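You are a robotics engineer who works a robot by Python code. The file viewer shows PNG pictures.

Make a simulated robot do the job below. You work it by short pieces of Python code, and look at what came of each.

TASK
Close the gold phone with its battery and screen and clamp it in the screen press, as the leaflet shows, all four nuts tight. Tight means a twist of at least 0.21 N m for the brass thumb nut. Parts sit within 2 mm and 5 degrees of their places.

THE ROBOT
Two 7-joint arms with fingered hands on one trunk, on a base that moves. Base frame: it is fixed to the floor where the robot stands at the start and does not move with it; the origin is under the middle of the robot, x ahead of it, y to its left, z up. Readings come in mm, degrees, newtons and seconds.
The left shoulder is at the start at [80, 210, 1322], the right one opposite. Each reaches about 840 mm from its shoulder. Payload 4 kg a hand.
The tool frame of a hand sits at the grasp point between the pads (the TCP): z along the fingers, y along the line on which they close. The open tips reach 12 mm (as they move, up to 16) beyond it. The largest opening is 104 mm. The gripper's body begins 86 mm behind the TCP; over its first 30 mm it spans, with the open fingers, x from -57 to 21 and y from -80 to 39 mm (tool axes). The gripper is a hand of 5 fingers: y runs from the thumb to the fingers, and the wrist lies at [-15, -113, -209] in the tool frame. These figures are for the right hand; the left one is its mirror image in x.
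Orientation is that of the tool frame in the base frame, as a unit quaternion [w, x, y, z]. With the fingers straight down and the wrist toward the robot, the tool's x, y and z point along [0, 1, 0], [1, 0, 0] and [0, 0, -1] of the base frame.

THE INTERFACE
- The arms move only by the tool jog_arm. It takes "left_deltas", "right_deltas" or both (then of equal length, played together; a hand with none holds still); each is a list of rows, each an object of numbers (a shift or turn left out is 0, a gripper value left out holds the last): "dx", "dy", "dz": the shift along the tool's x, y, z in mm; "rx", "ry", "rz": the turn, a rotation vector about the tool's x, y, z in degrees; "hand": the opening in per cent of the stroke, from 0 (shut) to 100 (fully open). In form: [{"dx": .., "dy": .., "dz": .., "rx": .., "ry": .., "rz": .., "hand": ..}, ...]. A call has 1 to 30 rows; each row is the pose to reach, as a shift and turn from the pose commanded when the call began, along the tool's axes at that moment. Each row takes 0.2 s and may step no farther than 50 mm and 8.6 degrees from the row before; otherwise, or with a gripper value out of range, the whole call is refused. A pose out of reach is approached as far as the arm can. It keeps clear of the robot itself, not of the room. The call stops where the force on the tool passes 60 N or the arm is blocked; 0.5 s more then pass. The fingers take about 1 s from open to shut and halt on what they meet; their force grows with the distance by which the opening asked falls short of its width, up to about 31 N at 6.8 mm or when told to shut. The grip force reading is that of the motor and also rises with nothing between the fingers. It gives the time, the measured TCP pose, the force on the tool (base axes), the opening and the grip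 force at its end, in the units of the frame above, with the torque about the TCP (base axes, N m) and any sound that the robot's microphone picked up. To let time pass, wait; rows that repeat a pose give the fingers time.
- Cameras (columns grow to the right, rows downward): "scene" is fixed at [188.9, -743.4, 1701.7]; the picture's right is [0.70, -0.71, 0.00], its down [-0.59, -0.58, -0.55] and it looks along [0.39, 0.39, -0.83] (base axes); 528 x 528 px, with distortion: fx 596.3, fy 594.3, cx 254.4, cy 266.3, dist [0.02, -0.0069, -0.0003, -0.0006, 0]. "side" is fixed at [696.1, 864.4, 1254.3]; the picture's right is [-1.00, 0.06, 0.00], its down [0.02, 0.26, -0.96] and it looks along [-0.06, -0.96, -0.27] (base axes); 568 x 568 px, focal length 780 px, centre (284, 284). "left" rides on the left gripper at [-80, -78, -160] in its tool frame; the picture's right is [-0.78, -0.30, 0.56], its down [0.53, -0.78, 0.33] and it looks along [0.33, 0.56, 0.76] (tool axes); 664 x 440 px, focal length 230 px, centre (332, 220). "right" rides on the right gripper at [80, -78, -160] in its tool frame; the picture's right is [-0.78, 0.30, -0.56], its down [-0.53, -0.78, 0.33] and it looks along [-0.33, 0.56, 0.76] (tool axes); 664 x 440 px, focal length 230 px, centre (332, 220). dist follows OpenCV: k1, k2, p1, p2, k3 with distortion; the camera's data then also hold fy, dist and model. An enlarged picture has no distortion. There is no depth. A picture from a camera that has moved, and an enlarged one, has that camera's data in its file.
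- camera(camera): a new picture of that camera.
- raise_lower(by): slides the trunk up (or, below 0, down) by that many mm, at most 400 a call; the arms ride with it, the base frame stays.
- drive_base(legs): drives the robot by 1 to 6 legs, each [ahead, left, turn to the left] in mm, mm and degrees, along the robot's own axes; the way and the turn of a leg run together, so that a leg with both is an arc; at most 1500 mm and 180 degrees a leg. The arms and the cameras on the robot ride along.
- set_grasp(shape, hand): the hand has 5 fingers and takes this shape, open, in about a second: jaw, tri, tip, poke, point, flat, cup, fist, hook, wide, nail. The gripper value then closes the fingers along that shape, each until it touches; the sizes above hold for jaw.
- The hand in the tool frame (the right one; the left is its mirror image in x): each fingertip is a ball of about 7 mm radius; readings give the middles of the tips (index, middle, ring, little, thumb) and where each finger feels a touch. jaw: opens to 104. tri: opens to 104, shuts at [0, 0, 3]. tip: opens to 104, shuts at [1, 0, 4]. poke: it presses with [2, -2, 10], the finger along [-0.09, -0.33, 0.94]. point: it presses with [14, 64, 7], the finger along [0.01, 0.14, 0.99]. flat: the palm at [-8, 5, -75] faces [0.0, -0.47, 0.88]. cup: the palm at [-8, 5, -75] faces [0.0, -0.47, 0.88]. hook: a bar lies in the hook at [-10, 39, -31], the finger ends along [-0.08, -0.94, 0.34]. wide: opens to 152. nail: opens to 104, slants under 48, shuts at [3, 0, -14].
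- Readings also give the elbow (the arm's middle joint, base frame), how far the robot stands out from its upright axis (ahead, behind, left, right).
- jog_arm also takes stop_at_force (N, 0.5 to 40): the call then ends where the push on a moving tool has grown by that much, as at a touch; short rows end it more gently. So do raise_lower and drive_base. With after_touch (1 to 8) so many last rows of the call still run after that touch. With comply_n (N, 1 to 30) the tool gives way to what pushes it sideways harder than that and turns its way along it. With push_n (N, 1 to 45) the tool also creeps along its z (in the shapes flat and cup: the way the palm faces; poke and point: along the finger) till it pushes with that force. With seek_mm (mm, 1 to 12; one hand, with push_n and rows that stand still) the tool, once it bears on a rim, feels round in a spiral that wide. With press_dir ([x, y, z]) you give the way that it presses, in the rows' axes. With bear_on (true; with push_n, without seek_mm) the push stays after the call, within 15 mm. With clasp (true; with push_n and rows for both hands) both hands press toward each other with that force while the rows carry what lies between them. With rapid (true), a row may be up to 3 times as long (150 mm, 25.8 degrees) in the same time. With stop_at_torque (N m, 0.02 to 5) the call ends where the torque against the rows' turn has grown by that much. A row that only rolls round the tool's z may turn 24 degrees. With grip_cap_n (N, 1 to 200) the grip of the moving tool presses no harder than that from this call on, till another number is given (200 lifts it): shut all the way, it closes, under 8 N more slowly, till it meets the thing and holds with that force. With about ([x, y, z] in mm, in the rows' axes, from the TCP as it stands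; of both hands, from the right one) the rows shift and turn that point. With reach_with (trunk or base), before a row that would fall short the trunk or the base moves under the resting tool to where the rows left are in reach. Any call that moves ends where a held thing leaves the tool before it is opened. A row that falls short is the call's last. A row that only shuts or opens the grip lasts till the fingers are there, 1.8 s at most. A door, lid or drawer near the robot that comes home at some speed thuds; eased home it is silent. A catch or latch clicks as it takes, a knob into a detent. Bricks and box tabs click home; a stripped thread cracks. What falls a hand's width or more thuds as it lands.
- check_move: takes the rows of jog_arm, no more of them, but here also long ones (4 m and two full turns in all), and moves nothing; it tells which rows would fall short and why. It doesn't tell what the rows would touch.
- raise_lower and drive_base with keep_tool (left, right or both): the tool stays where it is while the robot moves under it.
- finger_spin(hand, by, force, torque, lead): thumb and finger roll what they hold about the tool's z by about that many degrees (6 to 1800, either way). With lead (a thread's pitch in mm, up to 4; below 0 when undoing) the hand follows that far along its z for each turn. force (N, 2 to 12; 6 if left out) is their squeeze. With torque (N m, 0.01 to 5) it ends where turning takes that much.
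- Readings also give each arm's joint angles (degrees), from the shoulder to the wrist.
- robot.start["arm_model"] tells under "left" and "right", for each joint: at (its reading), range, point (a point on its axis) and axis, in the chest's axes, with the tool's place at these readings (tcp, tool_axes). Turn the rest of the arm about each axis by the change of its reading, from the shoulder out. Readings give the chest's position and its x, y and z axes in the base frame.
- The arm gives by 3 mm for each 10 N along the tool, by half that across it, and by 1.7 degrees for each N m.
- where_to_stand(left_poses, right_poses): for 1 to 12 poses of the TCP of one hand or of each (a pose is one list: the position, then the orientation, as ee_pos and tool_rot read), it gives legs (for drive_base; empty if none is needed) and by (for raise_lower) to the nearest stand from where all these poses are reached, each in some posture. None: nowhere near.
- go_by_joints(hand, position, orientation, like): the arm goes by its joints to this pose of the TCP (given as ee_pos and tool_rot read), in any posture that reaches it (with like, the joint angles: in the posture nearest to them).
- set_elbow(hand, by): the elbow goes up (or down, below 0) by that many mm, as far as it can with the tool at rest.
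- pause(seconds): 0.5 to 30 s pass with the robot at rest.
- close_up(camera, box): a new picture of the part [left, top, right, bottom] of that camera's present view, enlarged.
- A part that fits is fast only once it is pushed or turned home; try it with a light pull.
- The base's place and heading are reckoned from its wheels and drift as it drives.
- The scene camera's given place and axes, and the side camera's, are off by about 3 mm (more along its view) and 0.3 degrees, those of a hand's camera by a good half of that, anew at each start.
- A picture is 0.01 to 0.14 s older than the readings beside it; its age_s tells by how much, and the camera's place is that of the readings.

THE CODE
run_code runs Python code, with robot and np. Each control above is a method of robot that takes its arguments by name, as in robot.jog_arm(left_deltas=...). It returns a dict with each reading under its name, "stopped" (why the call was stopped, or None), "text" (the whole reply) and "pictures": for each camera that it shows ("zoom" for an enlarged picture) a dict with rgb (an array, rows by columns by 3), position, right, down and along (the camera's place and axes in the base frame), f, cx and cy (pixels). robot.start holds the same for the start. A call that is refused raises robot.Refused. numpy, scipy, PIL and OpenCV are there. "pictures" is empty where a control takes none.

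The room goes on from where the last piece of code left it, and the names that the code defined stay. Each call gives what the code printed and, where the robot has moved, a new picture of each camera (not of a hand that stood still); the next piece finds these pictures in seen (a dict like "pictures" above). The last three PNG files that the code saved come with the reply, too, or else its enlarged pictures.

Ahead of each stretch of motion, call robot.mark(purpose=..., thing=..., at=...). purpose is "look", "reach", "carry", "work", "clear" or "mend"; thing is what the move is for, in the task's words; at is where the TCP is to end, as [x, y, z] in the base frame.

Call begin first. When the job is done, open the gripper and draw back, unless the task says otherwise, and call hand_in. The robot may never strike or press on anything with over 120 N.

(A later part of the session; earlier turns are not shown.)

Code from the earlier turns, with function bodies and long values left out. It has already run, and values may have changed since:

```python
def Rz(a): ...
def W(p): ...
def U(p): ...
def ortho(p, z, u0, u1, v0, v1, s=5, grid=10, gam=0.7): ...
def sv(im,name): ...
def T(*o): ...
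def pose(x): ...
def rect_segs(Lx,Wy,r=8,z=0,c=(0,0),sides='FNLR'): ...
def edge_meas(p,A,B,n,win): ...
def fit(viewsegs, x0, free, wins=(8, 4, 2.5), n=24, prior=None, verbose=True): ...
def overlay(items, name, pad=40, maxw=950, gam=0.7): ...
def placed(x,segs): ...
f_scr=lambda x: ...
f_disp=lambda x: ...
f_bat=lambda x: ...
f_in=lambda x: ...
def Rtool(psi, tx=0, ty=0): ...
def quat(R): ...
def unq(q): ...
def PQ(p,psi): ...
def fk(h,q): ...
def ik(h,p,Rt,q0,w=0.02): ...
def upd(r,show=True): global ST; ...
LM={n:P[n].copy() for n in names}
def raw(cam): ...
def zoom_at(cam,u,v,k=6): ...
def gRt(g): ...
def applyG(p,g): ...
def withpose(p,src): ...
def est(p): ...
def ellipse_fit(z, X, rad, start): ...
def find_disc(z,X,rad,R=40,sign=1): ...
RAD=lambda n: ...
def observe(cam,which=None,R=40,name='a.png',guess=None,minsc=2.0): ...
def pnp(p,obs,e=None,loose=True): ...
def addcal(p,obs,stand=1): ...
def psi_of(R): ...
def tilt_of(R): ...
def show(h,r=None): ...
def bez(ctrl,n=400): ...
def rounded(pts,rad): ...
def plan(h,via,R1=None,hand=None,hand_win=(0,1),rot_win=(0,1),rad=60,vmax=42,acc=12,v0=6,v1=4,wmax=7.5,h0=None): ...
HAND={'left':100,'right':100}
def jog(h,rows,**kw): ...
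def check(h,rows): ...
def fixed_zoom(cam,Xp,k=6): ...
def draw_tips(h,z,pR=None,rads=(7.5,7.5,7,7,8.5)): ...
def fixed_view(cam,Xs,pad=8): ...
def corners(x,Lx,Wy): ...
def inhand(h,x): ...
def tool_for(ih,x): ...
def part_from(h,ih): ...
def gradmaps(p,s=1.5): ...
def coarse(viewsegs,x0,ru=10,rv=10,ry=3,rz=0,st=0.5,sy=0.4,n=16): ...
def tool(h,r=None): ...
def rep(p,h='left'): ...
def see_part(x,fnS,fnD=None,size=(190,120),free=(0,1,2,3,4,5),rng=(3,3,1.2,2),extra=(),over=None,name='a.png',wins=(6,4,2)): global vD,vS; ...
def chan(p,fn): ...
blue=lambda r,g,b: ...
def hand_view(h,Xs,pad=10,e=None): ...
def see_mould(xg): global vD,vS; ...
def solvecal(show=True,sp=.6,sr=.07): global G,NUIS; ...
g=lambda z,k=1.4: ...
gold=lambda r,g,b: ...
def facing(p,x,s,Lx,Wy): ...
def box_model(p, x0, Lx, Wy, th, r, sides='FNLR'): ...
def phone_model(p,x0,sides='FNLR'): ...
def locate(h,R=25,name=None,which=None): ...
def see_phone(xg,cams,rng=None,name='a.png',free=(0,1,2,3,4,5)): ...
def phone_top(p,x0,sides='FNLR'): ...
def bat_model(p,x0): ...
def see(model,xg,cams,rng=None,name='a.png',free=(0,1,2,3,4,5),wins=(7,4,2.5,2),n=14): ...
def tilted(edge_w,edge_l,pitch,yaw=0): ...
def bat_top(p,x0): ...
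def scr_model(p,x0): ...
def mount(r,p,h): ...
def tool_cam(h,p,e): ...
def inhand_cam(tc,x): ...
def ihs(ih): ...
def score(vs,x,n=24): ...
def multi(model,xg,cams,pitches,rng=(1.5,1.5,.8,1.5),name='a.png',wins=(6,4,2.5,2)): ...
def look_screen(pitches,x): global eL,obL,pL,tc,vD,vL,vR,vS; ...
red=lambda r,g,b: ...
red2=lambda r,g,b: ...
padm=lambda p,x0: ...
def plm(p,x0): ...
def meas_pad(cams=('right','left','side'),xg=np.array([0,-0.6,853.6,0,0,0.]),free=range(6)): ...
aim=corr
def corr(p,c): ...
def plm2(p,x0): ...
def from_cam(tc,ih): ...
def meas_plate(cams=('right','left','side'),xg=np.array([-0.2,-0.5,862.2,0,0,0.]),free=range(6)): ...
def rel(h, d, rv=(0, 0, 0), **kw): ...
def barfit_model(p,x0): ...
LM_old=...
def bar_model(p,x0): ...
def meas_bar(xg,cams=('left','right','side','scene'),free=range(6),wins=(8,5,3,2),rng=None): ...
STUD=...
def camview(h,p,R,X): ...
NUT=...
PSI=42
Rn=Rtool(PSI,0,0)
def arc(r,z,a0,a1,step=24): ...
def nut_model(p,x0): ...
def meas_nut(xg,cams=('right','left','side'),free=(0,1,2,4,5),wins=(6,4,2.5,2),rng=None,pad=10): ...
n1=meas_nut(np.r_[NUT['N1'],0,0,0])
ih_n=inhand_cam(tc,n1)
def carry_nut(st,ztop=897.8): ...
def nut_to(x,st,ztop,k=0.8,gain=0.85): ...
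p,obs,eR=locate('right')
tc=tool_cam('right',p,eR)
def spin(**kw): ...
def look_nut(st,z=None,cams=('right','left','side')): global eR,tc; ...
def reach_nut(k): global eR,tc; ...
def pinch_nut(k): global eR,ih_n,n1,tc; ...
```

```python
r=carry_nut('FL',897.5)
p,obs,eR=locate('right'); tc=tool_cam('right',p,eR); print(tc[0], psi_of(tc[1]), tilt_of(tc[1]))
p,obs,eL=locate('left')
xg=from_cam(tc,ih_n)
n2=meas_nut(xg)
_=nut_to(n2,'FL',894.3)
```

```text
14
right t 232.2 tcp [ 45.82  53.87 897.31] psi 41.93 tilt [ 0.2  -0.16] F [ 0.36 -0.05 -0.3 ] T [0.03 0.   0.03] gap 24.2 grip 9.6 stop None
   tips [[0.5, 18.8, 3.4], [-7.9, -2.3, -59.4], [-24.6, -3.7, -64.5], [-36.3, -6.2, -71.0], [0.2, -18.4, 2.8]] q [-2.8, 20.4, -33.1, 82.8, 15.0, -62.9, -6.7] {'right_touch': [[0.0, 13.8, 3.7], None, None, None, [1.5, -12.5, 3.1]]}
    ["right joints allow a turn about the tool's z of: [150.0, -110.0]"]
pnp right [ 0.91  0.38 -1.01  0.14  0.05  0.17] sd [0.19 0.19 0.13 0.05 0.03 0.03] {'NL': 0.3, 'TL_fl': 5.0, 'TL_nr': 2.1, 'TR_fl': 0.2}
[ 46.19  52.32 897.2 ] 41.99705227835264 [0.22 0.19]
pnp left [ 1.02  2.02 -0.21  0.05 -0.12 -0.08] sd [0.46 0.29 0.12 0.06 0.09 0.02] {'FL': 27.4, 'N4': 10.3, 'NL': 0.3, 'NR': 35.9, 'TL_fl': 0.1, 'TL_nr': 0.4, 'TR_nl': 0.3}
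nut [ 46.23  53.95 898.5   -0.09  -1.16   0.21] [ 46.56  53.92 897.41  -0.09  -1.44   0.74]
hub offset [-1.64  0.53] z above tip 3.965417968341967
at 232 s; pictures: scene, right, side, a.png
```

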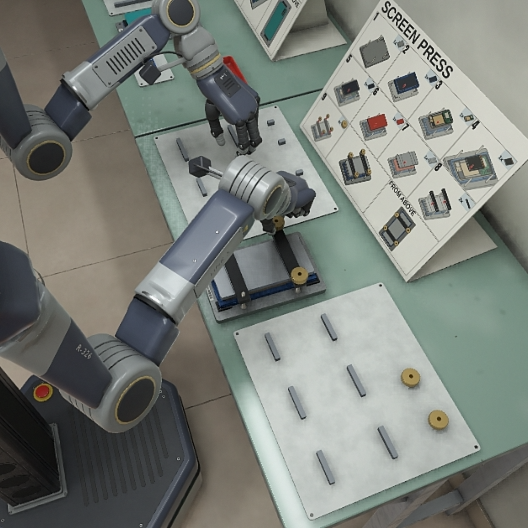

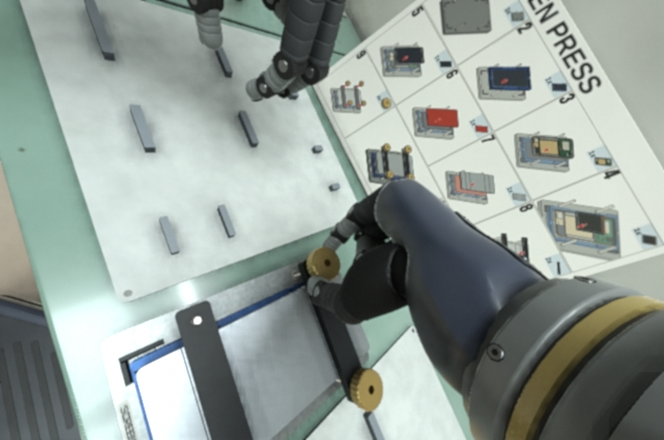

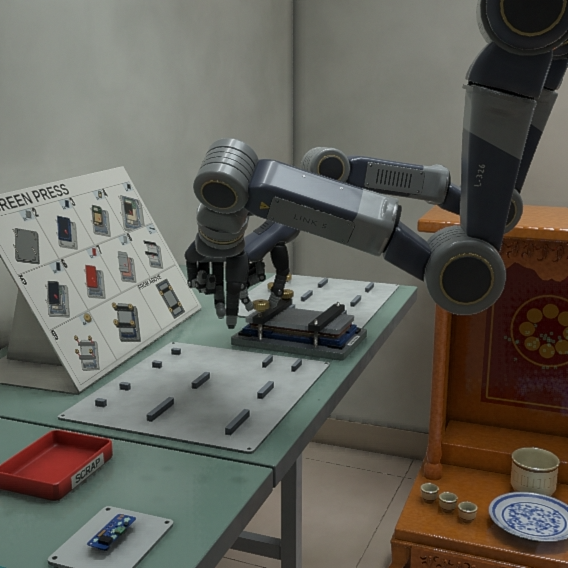

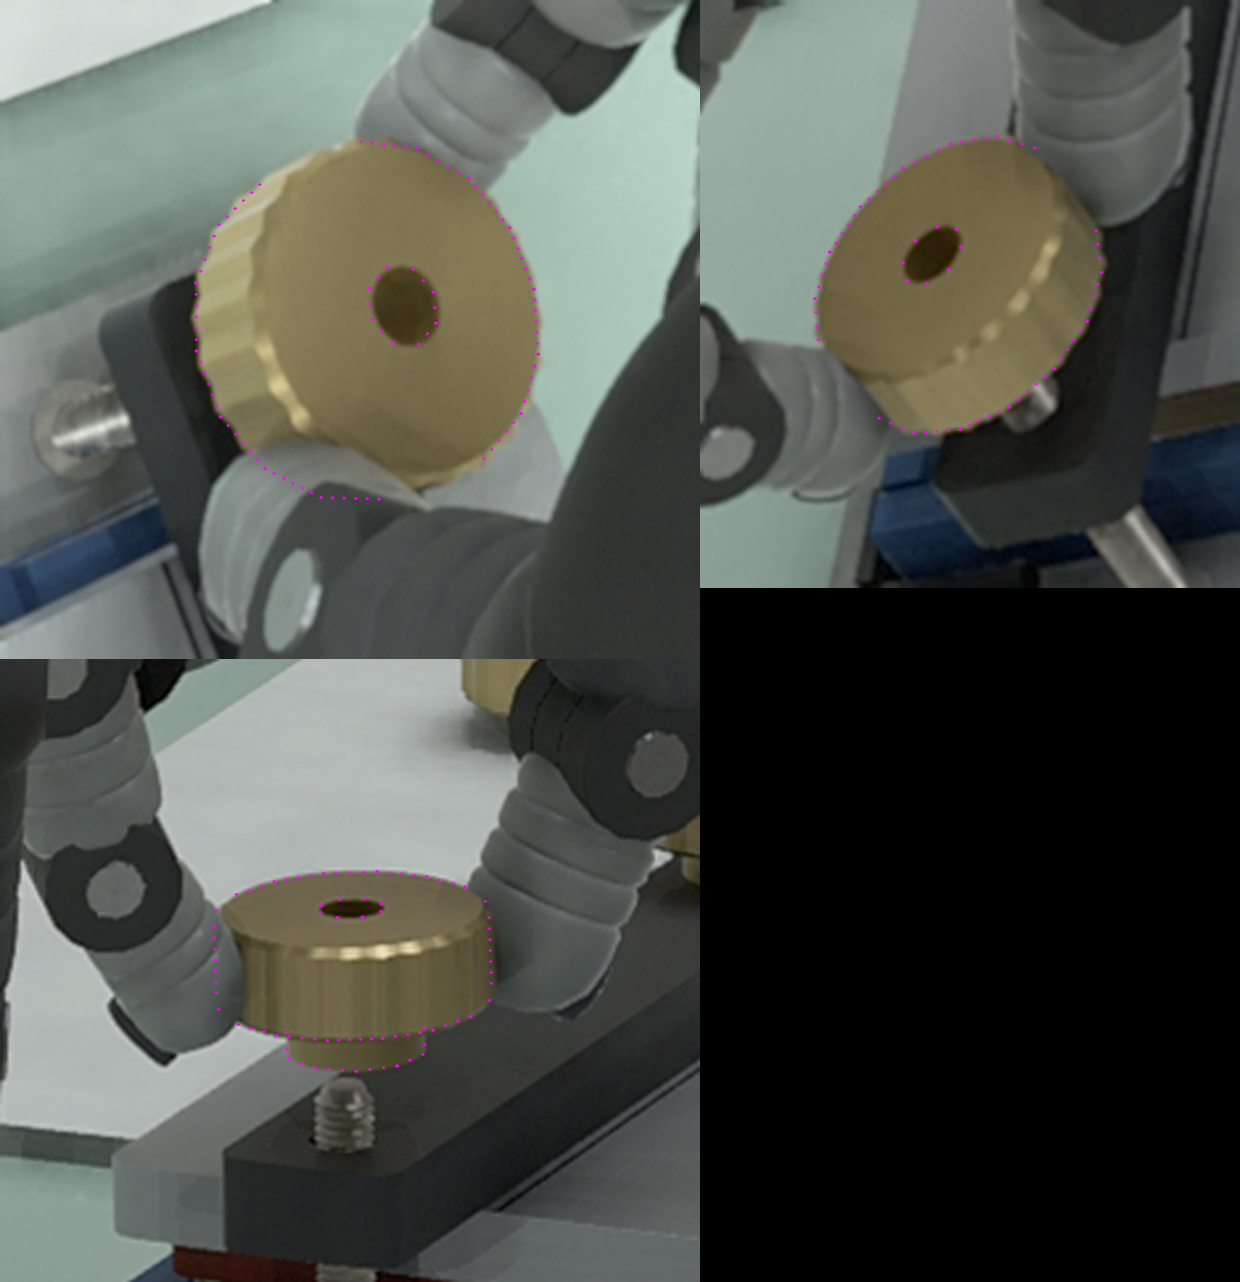

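```python
print([ (n,RAD(n)) for n in ('N1','N5','NL','TL_nr')])
LM['N5']=W(np.r_[47.95,-53.02,887.1]); LM_old['FL']=LM.pop('FL')
p,obs,eR=locate('right',name='b.png'); tc=tool_cam('right',p,eR); print(tc[0], psi_of(tc[1]), tilt_of(tc[1]))
n2=meas_nut(n2,cams=('right','left','side'))
_=nut_to(n2,'FL',894.3)
```

```text
[('N1', (3.2, 1)), ('N5', (3.2, 1)), ('NL', (2.05, -1)), ('TL_nr', (2.5, 1))]
pnp right [ 0.68 -0.01 -0.63  0.02  0.03  0.05] sd [0.17 0.23 0.16 0.07 0.03 0.05] {'NL': 0.2, 'TL_fl': 11.2, 'TL_nr': 0.5, 'TR_fl': 0.3, 'N5': 0.4}
[ 46.22  52.43 896.85] 42.02674010065404 [0.18 0.03]
nut [ 46.56  53.92 897.41  -0.09  -1.44   0.74] [ 46.43  54.02 897.46  -0.09  -1.37   0.74]
hub offset [-1.77  0.64] z above tip 4.0123874125714565
at 232 s; pictures: b.png, a.png
```

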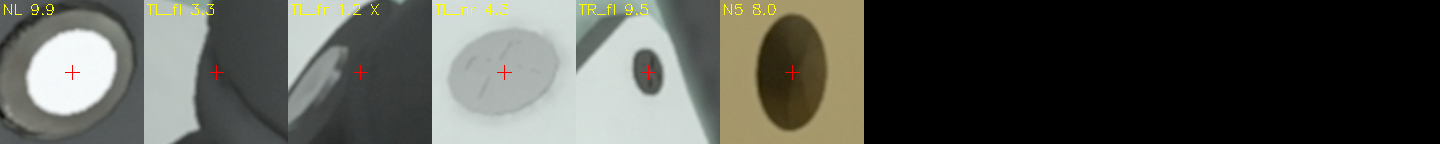

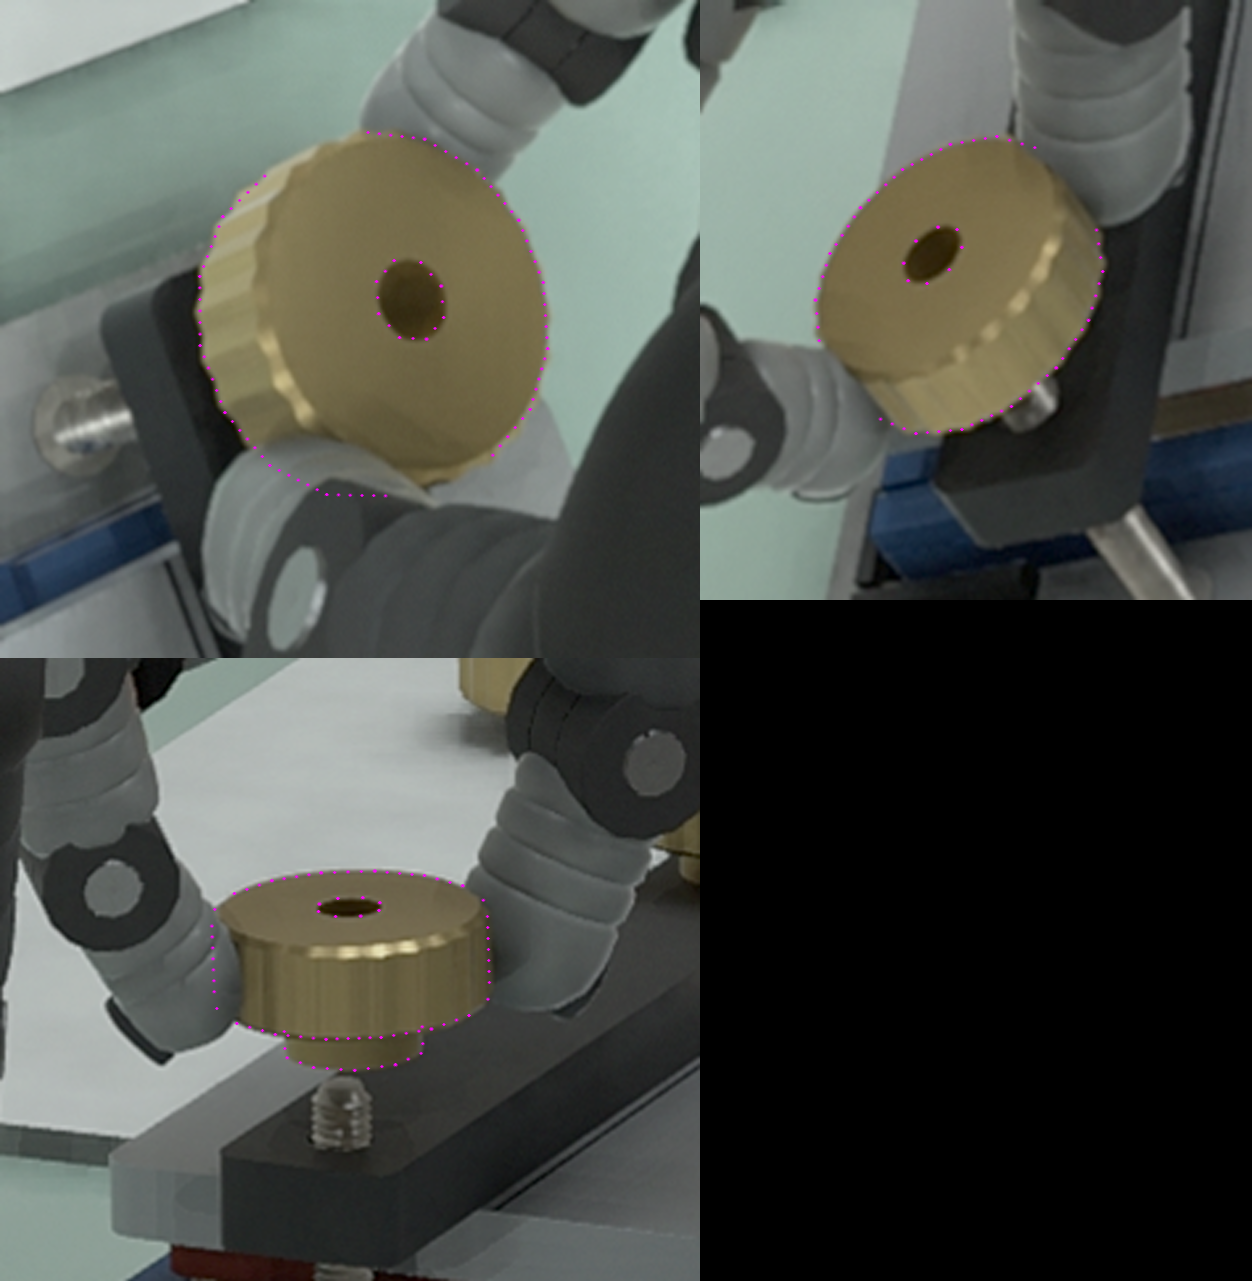

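```python
def align(st,x,ztop=894.2):
    global eR,tc
    pt,Rt_=nut_to(x,st,ztop,gain=0.8)
    rows=plan('right',[pt],Rt_,vmax=2.5,acc=2,v0=2,v1=1)
    r=jog('right',rows)
    p,obs,eR=locate('right'); tc=tool_cam('right',p,eR); print(tc[0], psi_of(tc[1]), tilt_of(tc[1]))
    y=meas_nut(np.r_[STUD[st],ztop,0,0,0],rng=(1,1,0,1)); nut_to(y,st,891); return y
n3=align('FL',n2)
```

```text
hub offset [-1.77  0.64] z above tip 4.0123874125714565
right t 232.9 tcp [ 48.8   51.22 894.01] psi 42.18 tilt [1.02 1.09] F [-0.14 -0.85 -1.5 ] T [-0.04 -0.02  0.01] gap 24.3 grip 10.2 stop None
   tips [[0.5, 18.8, 3.4], [-7.9, -2.3, -59.4], [-24.6, -3.7, -64.5], [-36.3, -6.2, -71.0], [-1.3, -19.2, 3.7]] q [-2.2, 19.5, -32.9, 82.7, 15.6, -60.8, -7.9] {'right_touch': [[0.4, 13.9, 3.9], None, None, None, [0.0, -13.6, 3.4]]}
    ["right joints allow a turn about the tool's z of: [150.0, -120.0]"]
pnp right [ 0.42  0.01  0.41  0.01  0.01 -0.08] sd [0.15 0.18 0.12 0.05 0.03 0.03] {'NL': 0.2, 'TL_nr': 0.1, 'TR_fl': 0.2, 'N5': 0.2}
[ 48.12  52.02 893.8 ] 42.09438757288868 [0.99 1.03]
nut [ 48.01  53.02 894.2    0.     0.     0.  ] [ 48.07  53.46 894.59   0.    -0.38  -0.2 ]
hub offset [0.11 0.34] z above tip 1.1380309967892117
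at 233 s; pictures: scene, right, side, a.png
```

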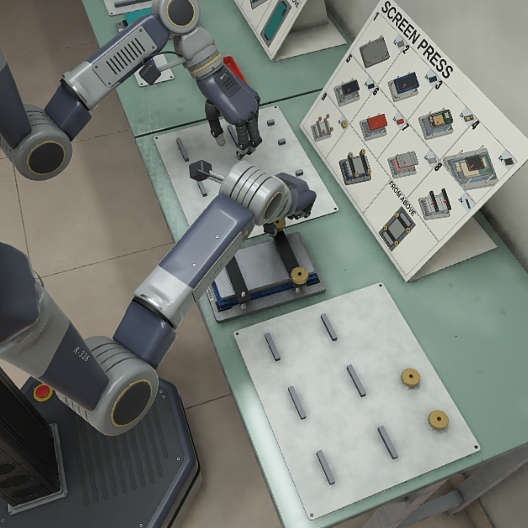

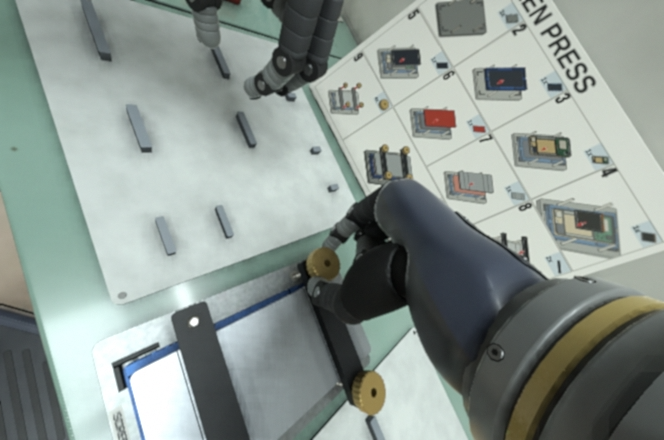

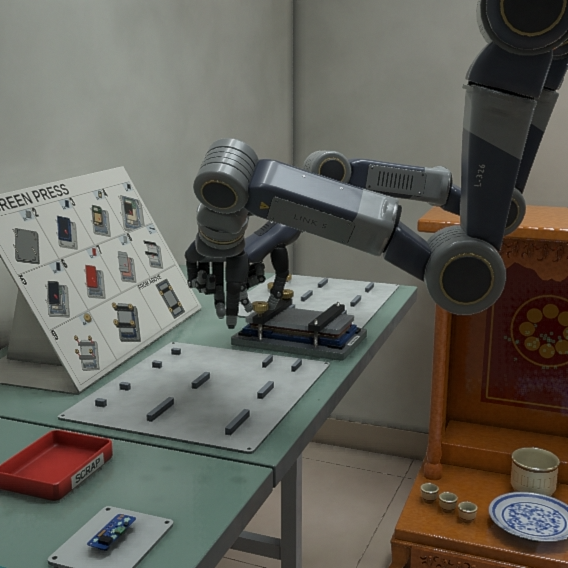

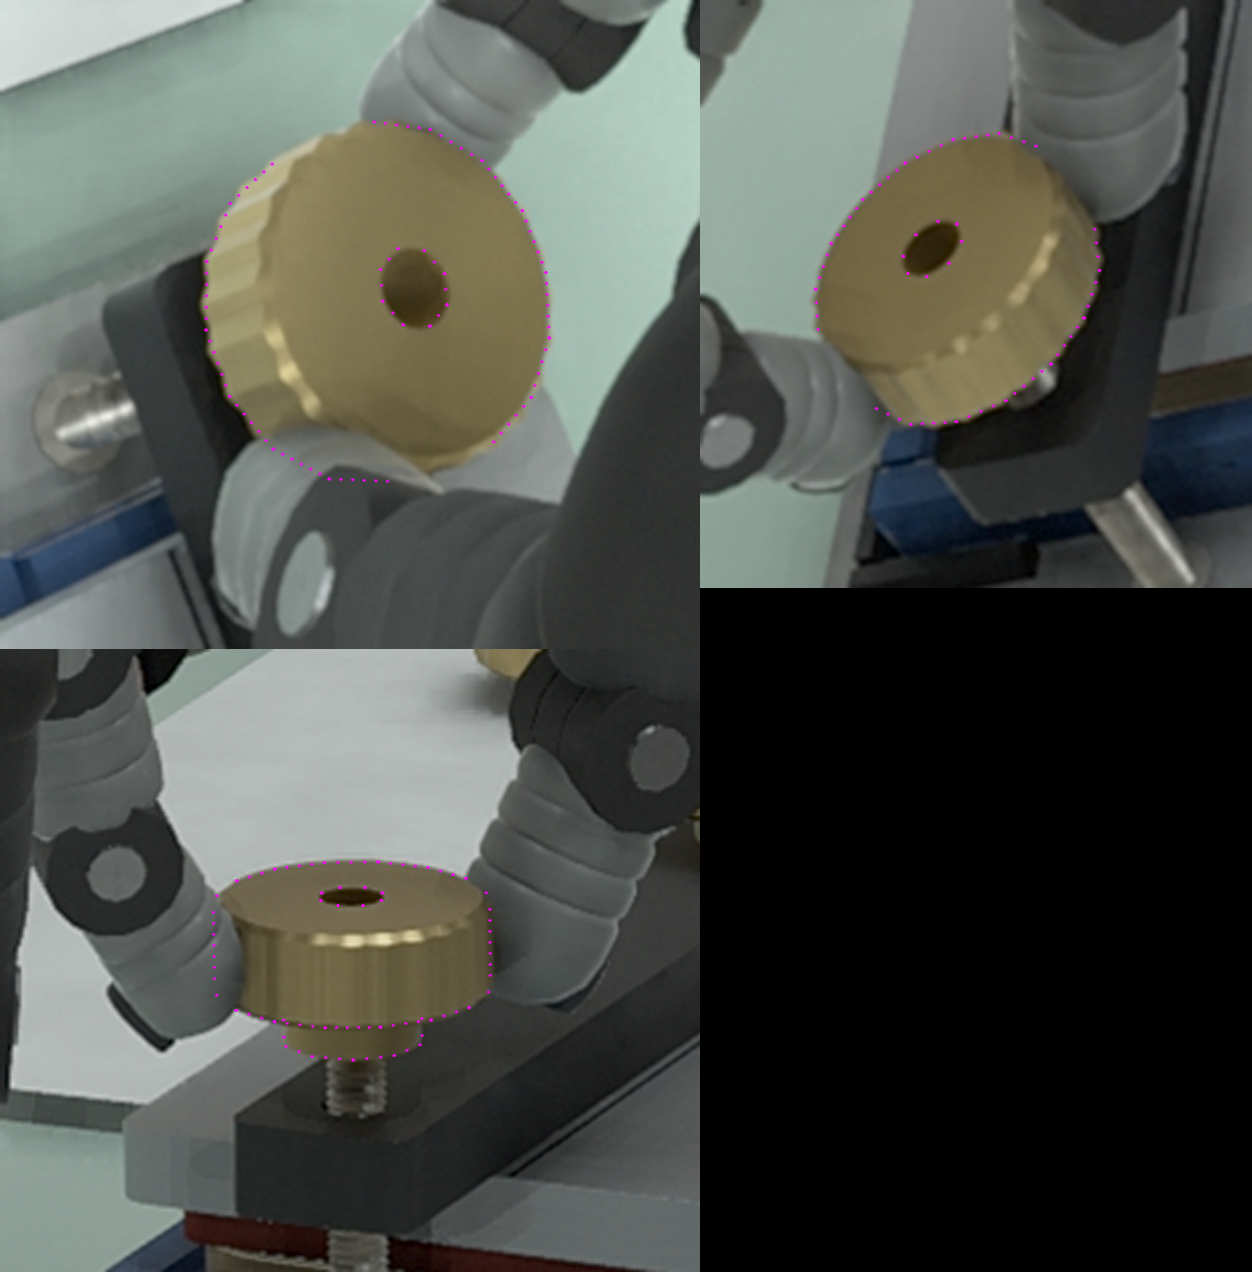

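```python
def seat(st,x):
    Rx,t=pose(x); bot=t+Rx@np.array([0,0,-15.]); c=list(0.7*(STUD[st]-bot[:2])); D=x[2]-890.44+0.8
    rows=[rel('right',c+[-dz]) for dz in np.linspace(0,D,7)[1:]]
    r=jog('right',rows,stop_at_force=2.5)
    return look_nut(st,890.4)
n4=seat('FL',n3)
```

```text
right t 234.4 tcp [ 48.94  51.84 889.01] psi 42.18 tilt [1.14 1.07] F [ 0.98 -0.85  0.9 ] T [ 0.03  0.   -0.02] gap 25.0 grip 10.4 stop None
   tips [[0.2, 19.5, 4.0], [-7.9, -2.3, -59.4], [-24.6, -3.7, -64.5], [-36.3, -6.2, -71.0], [0.0, -17.9, 2.3]] q [-2.1, 19.1, -32.9, 82.3, 15.5, -60.0, -8.2] {'right_touch': [[-1.0, 14.4, 4.0], None, None, None, [0.1, -13.1, 1.6]]}
    ["right joints allow a turn about the tool's z of: [150.0, -110.0]"]
pnp right [-0.06  0.3  -1.06 -0.01  0.    0.13] sd [0.18 0.25 0.18 0.08 0.05 0.04] {'NL': 0.0, 'TL_nr': 0.0, 'N5': 0.0}
[ 47.54  51.49 889.18] 42.08474077170546 [1.06 1.05]
nut [ 48.01  53.02 890.4    0.     0.     0.  ] [ 47.83  53.16 890.41   0.    -0.39   0.07]
at 234 s; pictures: scene, right, side, a.png
```

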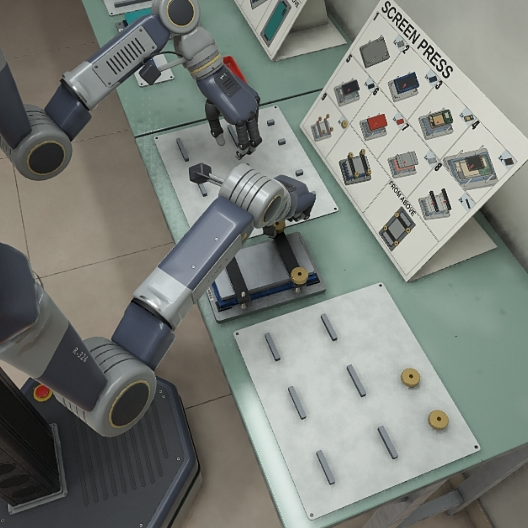

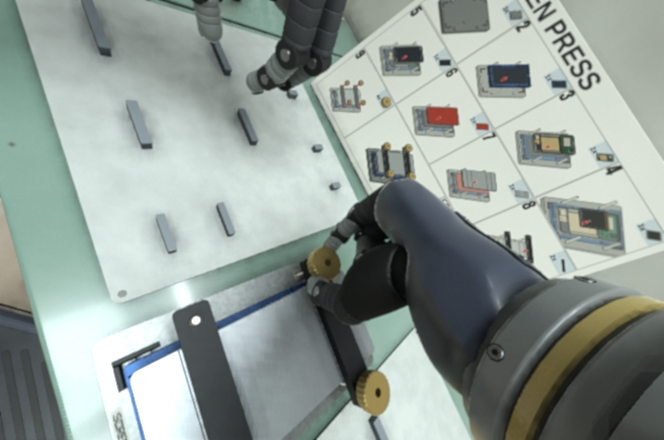

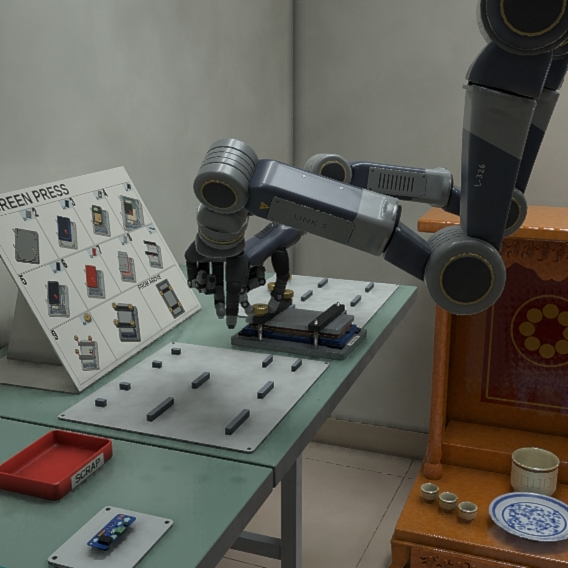

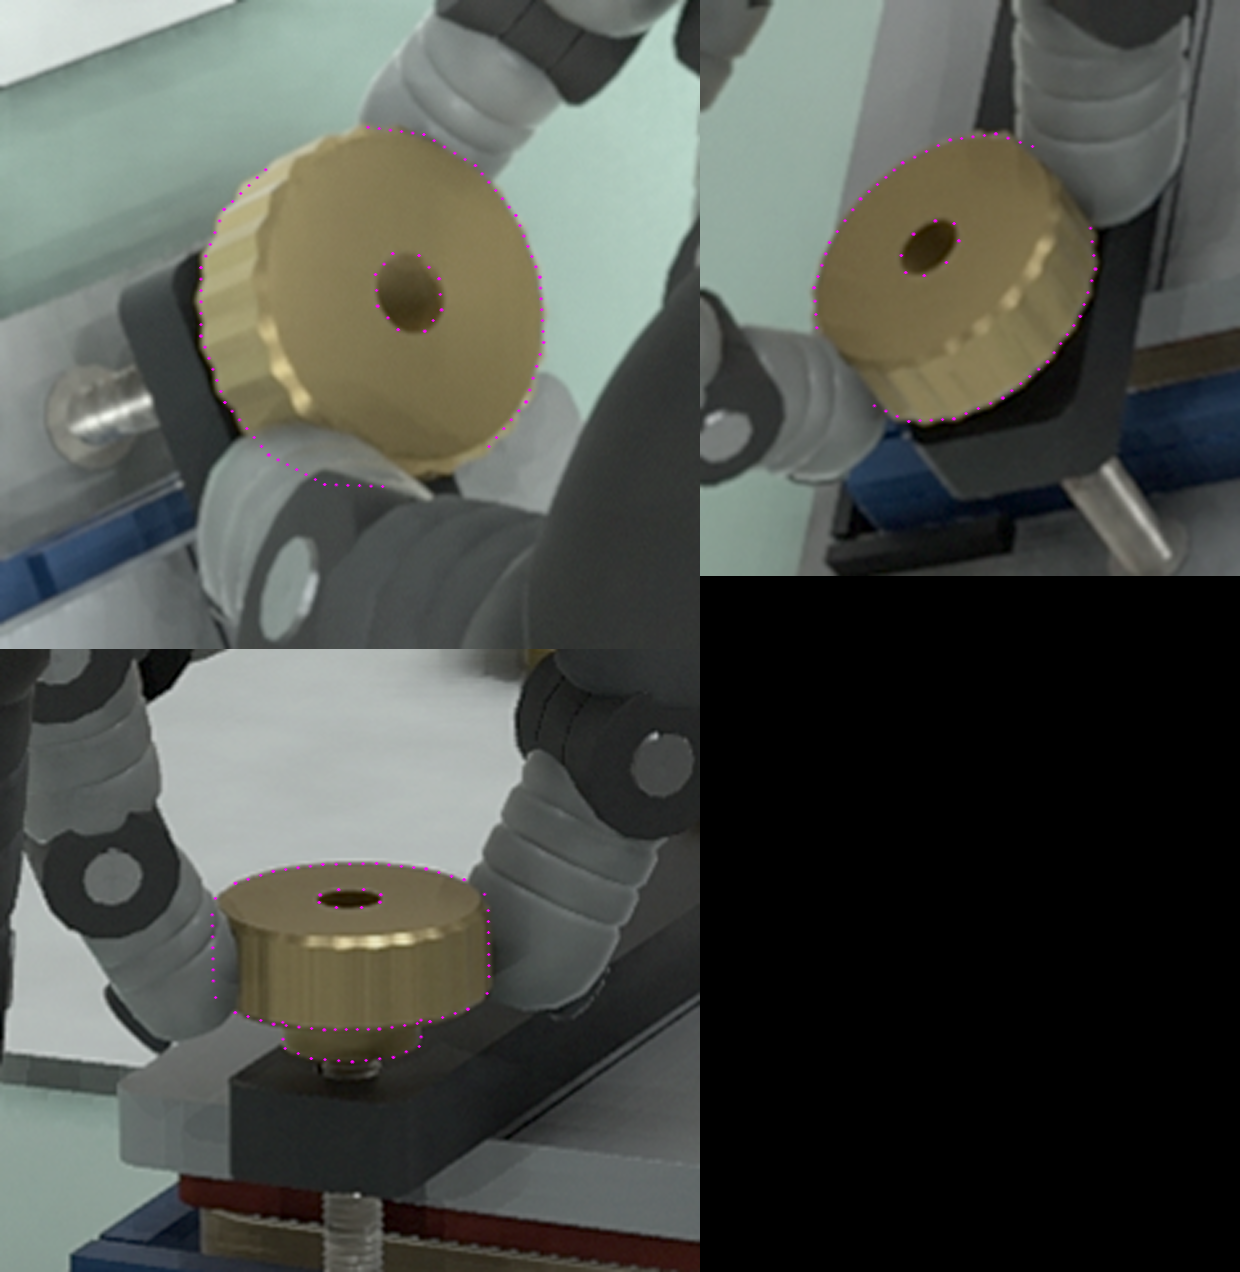

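```python
robot.mark(purpose='work',thing='brass thumb nut',at=rep(np.r_[STUD['FL'],886.3],'right'))
r=spin(by=940,force=6,torque=0.06,lead=1.2)
n5=look_nut('FL',887.2)
```

```text
right t 278.1 tcp [ 48.39  51.13 885.81] psi 42.09 tilt [1.   0.97] F [-0.36 -0.18  0.4 ] T [-0.02  0.01  0.01] gap 29.5 grip 0.1 stop None
   tips [[7.9, 22.0, 3.8], [-8.0, -3.5, -50.1], [-24.3, -5.2, -58.7], [-37.2, -7.1, -65.6], [-7.9, -21.0, 2.7]] q [-2.2, 19.0, -32.9, 81.6, 15.5, -59.4, -8.3] {}
   dt 43.7 ['fingers rolled: 941.0', 'strokes: 22']
pnp right [-0.4  -0.37  0.58 -0.01  0.1  -0.08] sd [0.18 0.24 0.17 0.08 0.05 0.04] {'NL': 0.0, 'TL_fr': 35.1, 'TL_nr': 0.0, 'N5': 0.0}
[ 47.53  51.42 885.42] 42.088576592312734 [1.02 1.02]
nut [ 48.01  53.02 887.2    0.     0.     0.  ] [ 47.88  53.13 886.89   0.    -0.56  -0.  ]
at 278 s; pictures: scene, right, side, a.png
```

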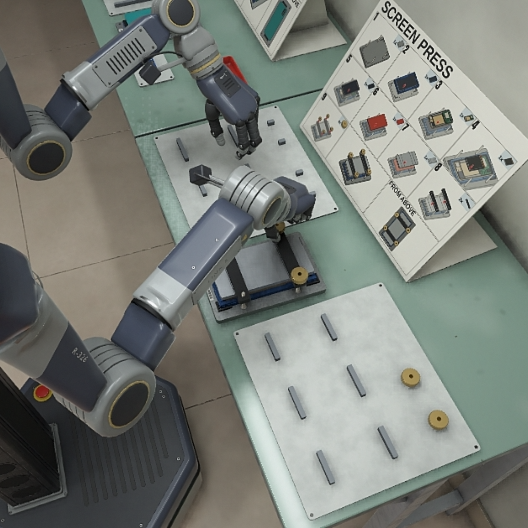

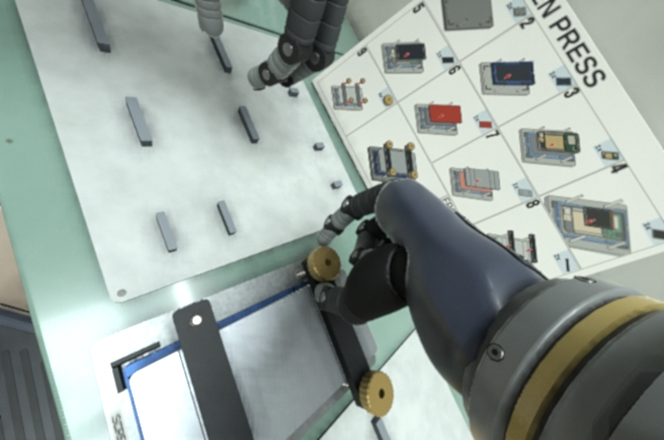

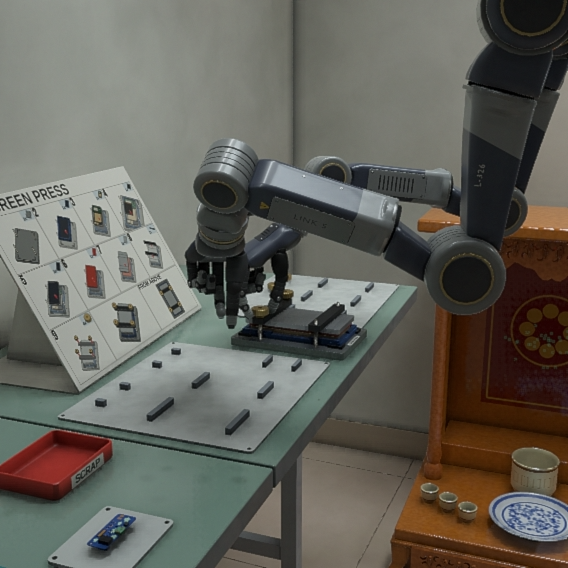

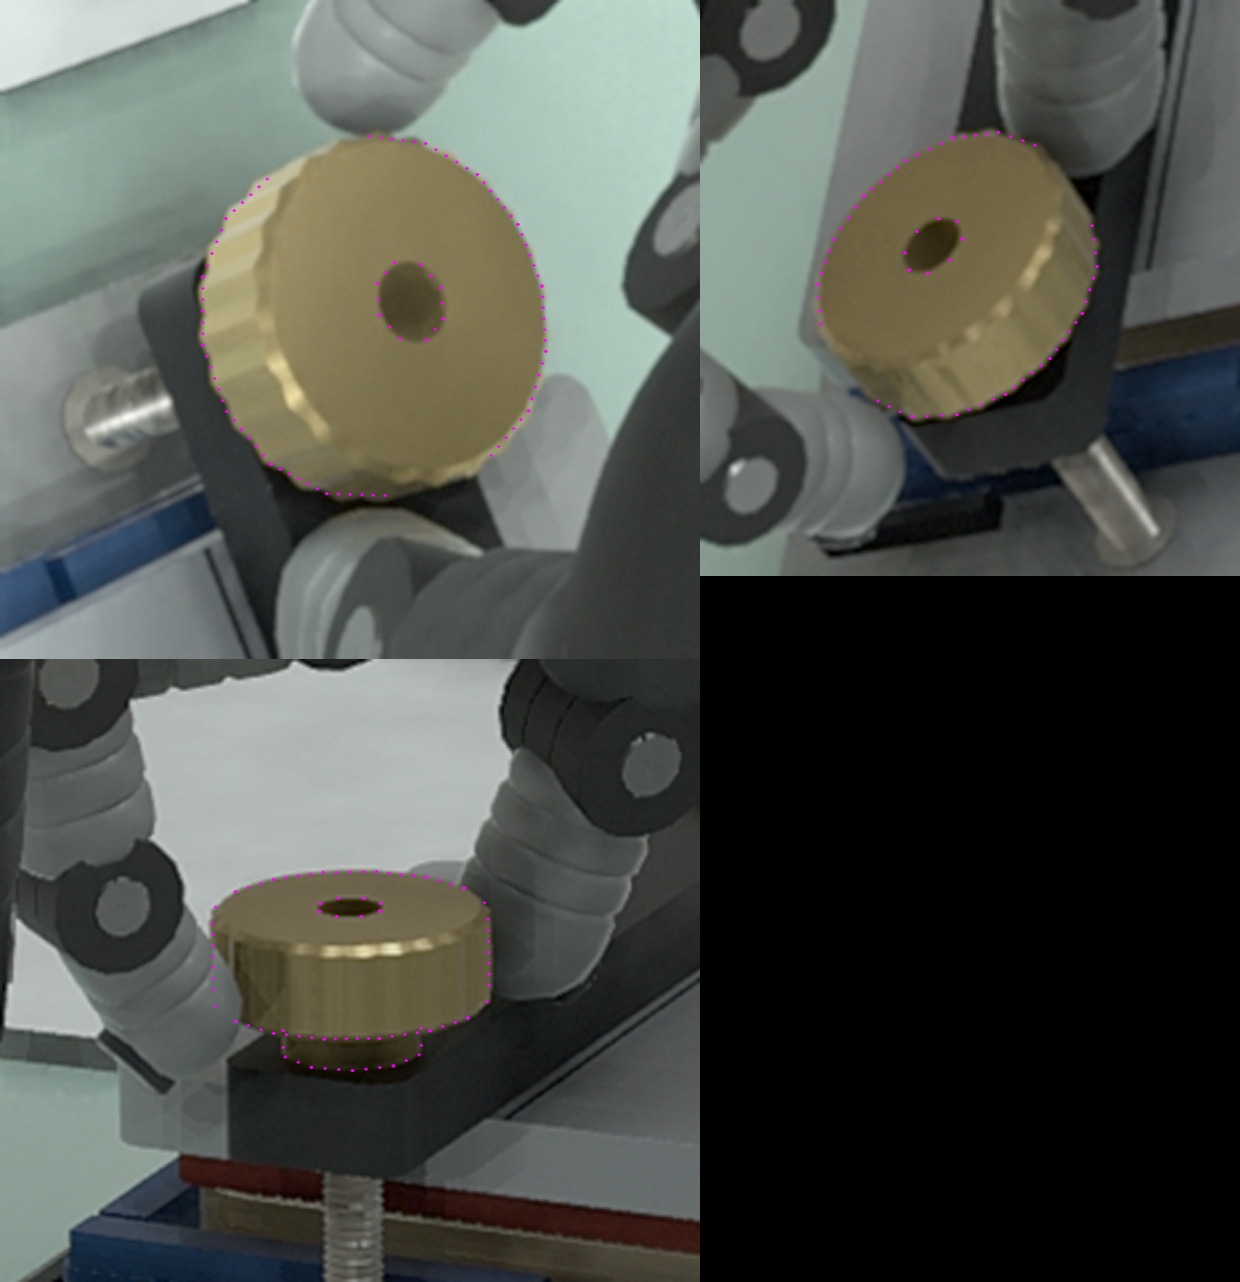

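```python
LM['N6']=W(np.r_[48.0,53.03,886.9])
reach_nut('N3')
n0=meas_nut(np.r_[NUT['N3'],0,0,0],cams=('right','left','scene'))
```

```text
14
right t 281.3 tcp [ 157.45 -255.56  841.21] psi 41.93 tilt [-0.29  0.29] F [-0.05 -0.36 -0.6 ] T [-0.01  0.02  0.  ] gap 43.7 grip 0.0 stop None
   tips [[-0.7, 29.3, 3.6], [-9.0, -4.8, -46.7], [-24.8, -6.8, -55.0], [-36.6, -8.6, -61.0], [-0.6, -29.3, 3.0]] q [25.4, 36.0, -16.3, 47.9, 43.3, -64.1, -65.3] {}
    ["right joints allow a turn about the tool's z of: [150.0, -30.0]"]
pnp right [ 0.53  0.17 -0.95 -0.05  0.03  0.07] sd [0.44 0.28 0.08 0.07 0.12 0.03] {'N3': 0.1, 'N4': 0.2, 'TR_fl': 0.0, 'TR_fr': 0.1}
[ 157.14 -256.47  840.45] 41.967383322340766 [-0.11  0.32] off [ 0.1  -0.43  2.65]
nut [ 156.93 -255.46  838.17    0.      0.      0.  ] [ 156.65 -255.43  838.64    0.     -0.24    1.24]
at 281 s; pictures: scene, right, side, a.png
```

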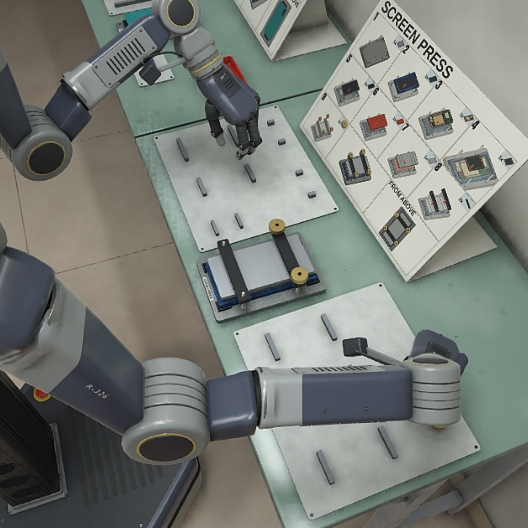

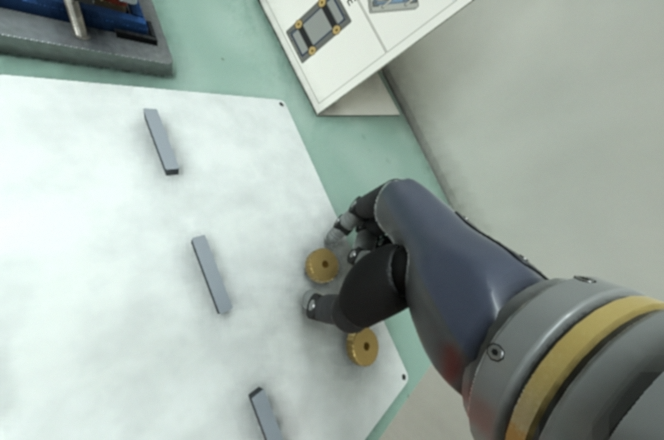

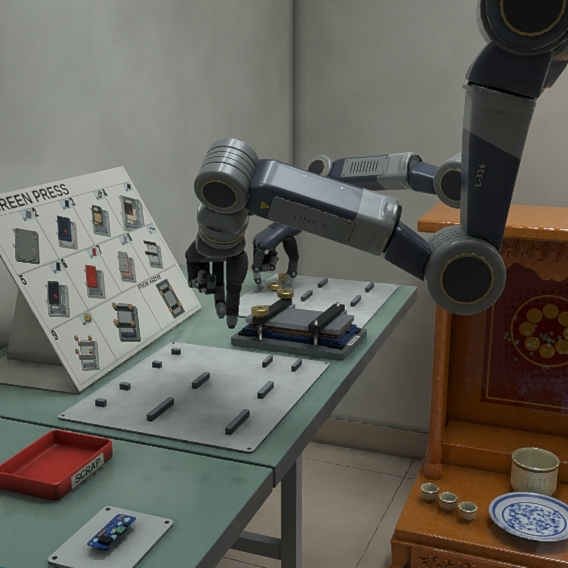

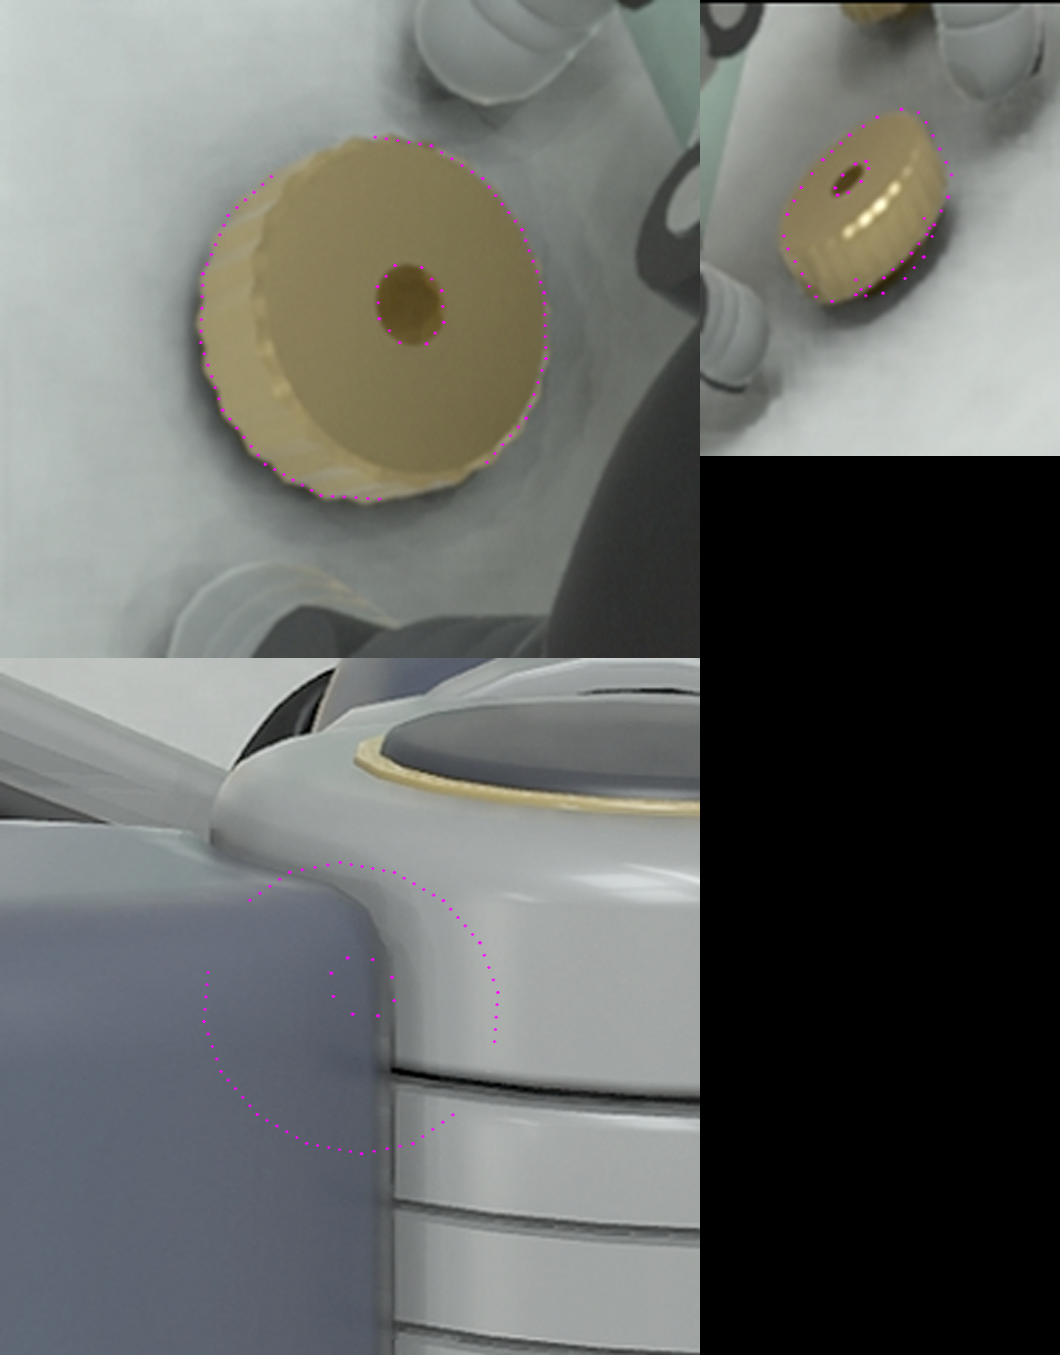

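```python
pinch_nut('N3')
```

```text
right t 283.4 tcp [ 156.82 -256.1   836.71] psi 41.93 tilt [0.25 0.07] F [-0.54  0.18 -1.  ] T [ 0.04 -0.04  0.02] gap 22.6 grip 9.7 stop None
   tips [[-0.4, 18.2, 3.7], [-10.0, -3.8, -53.8], [-25.1, -6.5, -60.8], [-36.5, -7.7, -65.7], [0.5, -18.4, 2.9]] q [25.3, 35.5, -16.3, 48.0, 43.3, -63.4, -65.8] {'right_touch': [[-0.3, 14.4, 3.8], None, None, None, [-0.4, -13.4, 3.3]]}
    ["right joints allow a turn about the tool's z of: [150.0, -30.0]"]
pnp right [ 0.68  0.28  0.49  0.04 -0.01 -0.03] sd [0.55 0.48 0.09 0.1  0.15 0.03] {'N4': 0.0, 'TR_fl': 0.0, 'TR_fr': 0.0}
[ 156.77 -256.1   837.41] 41.939111052263215 [0.35 0.17]
nut [ 156.93 -255.46  838.17    0.      0.      0.  ] [ 157.07 -255.29  838.35    0.     -0.5    -0.5 ]
[ 0.4   0.77 -0.94]
at 283 s; pictures: scene, right, side, a.png
```

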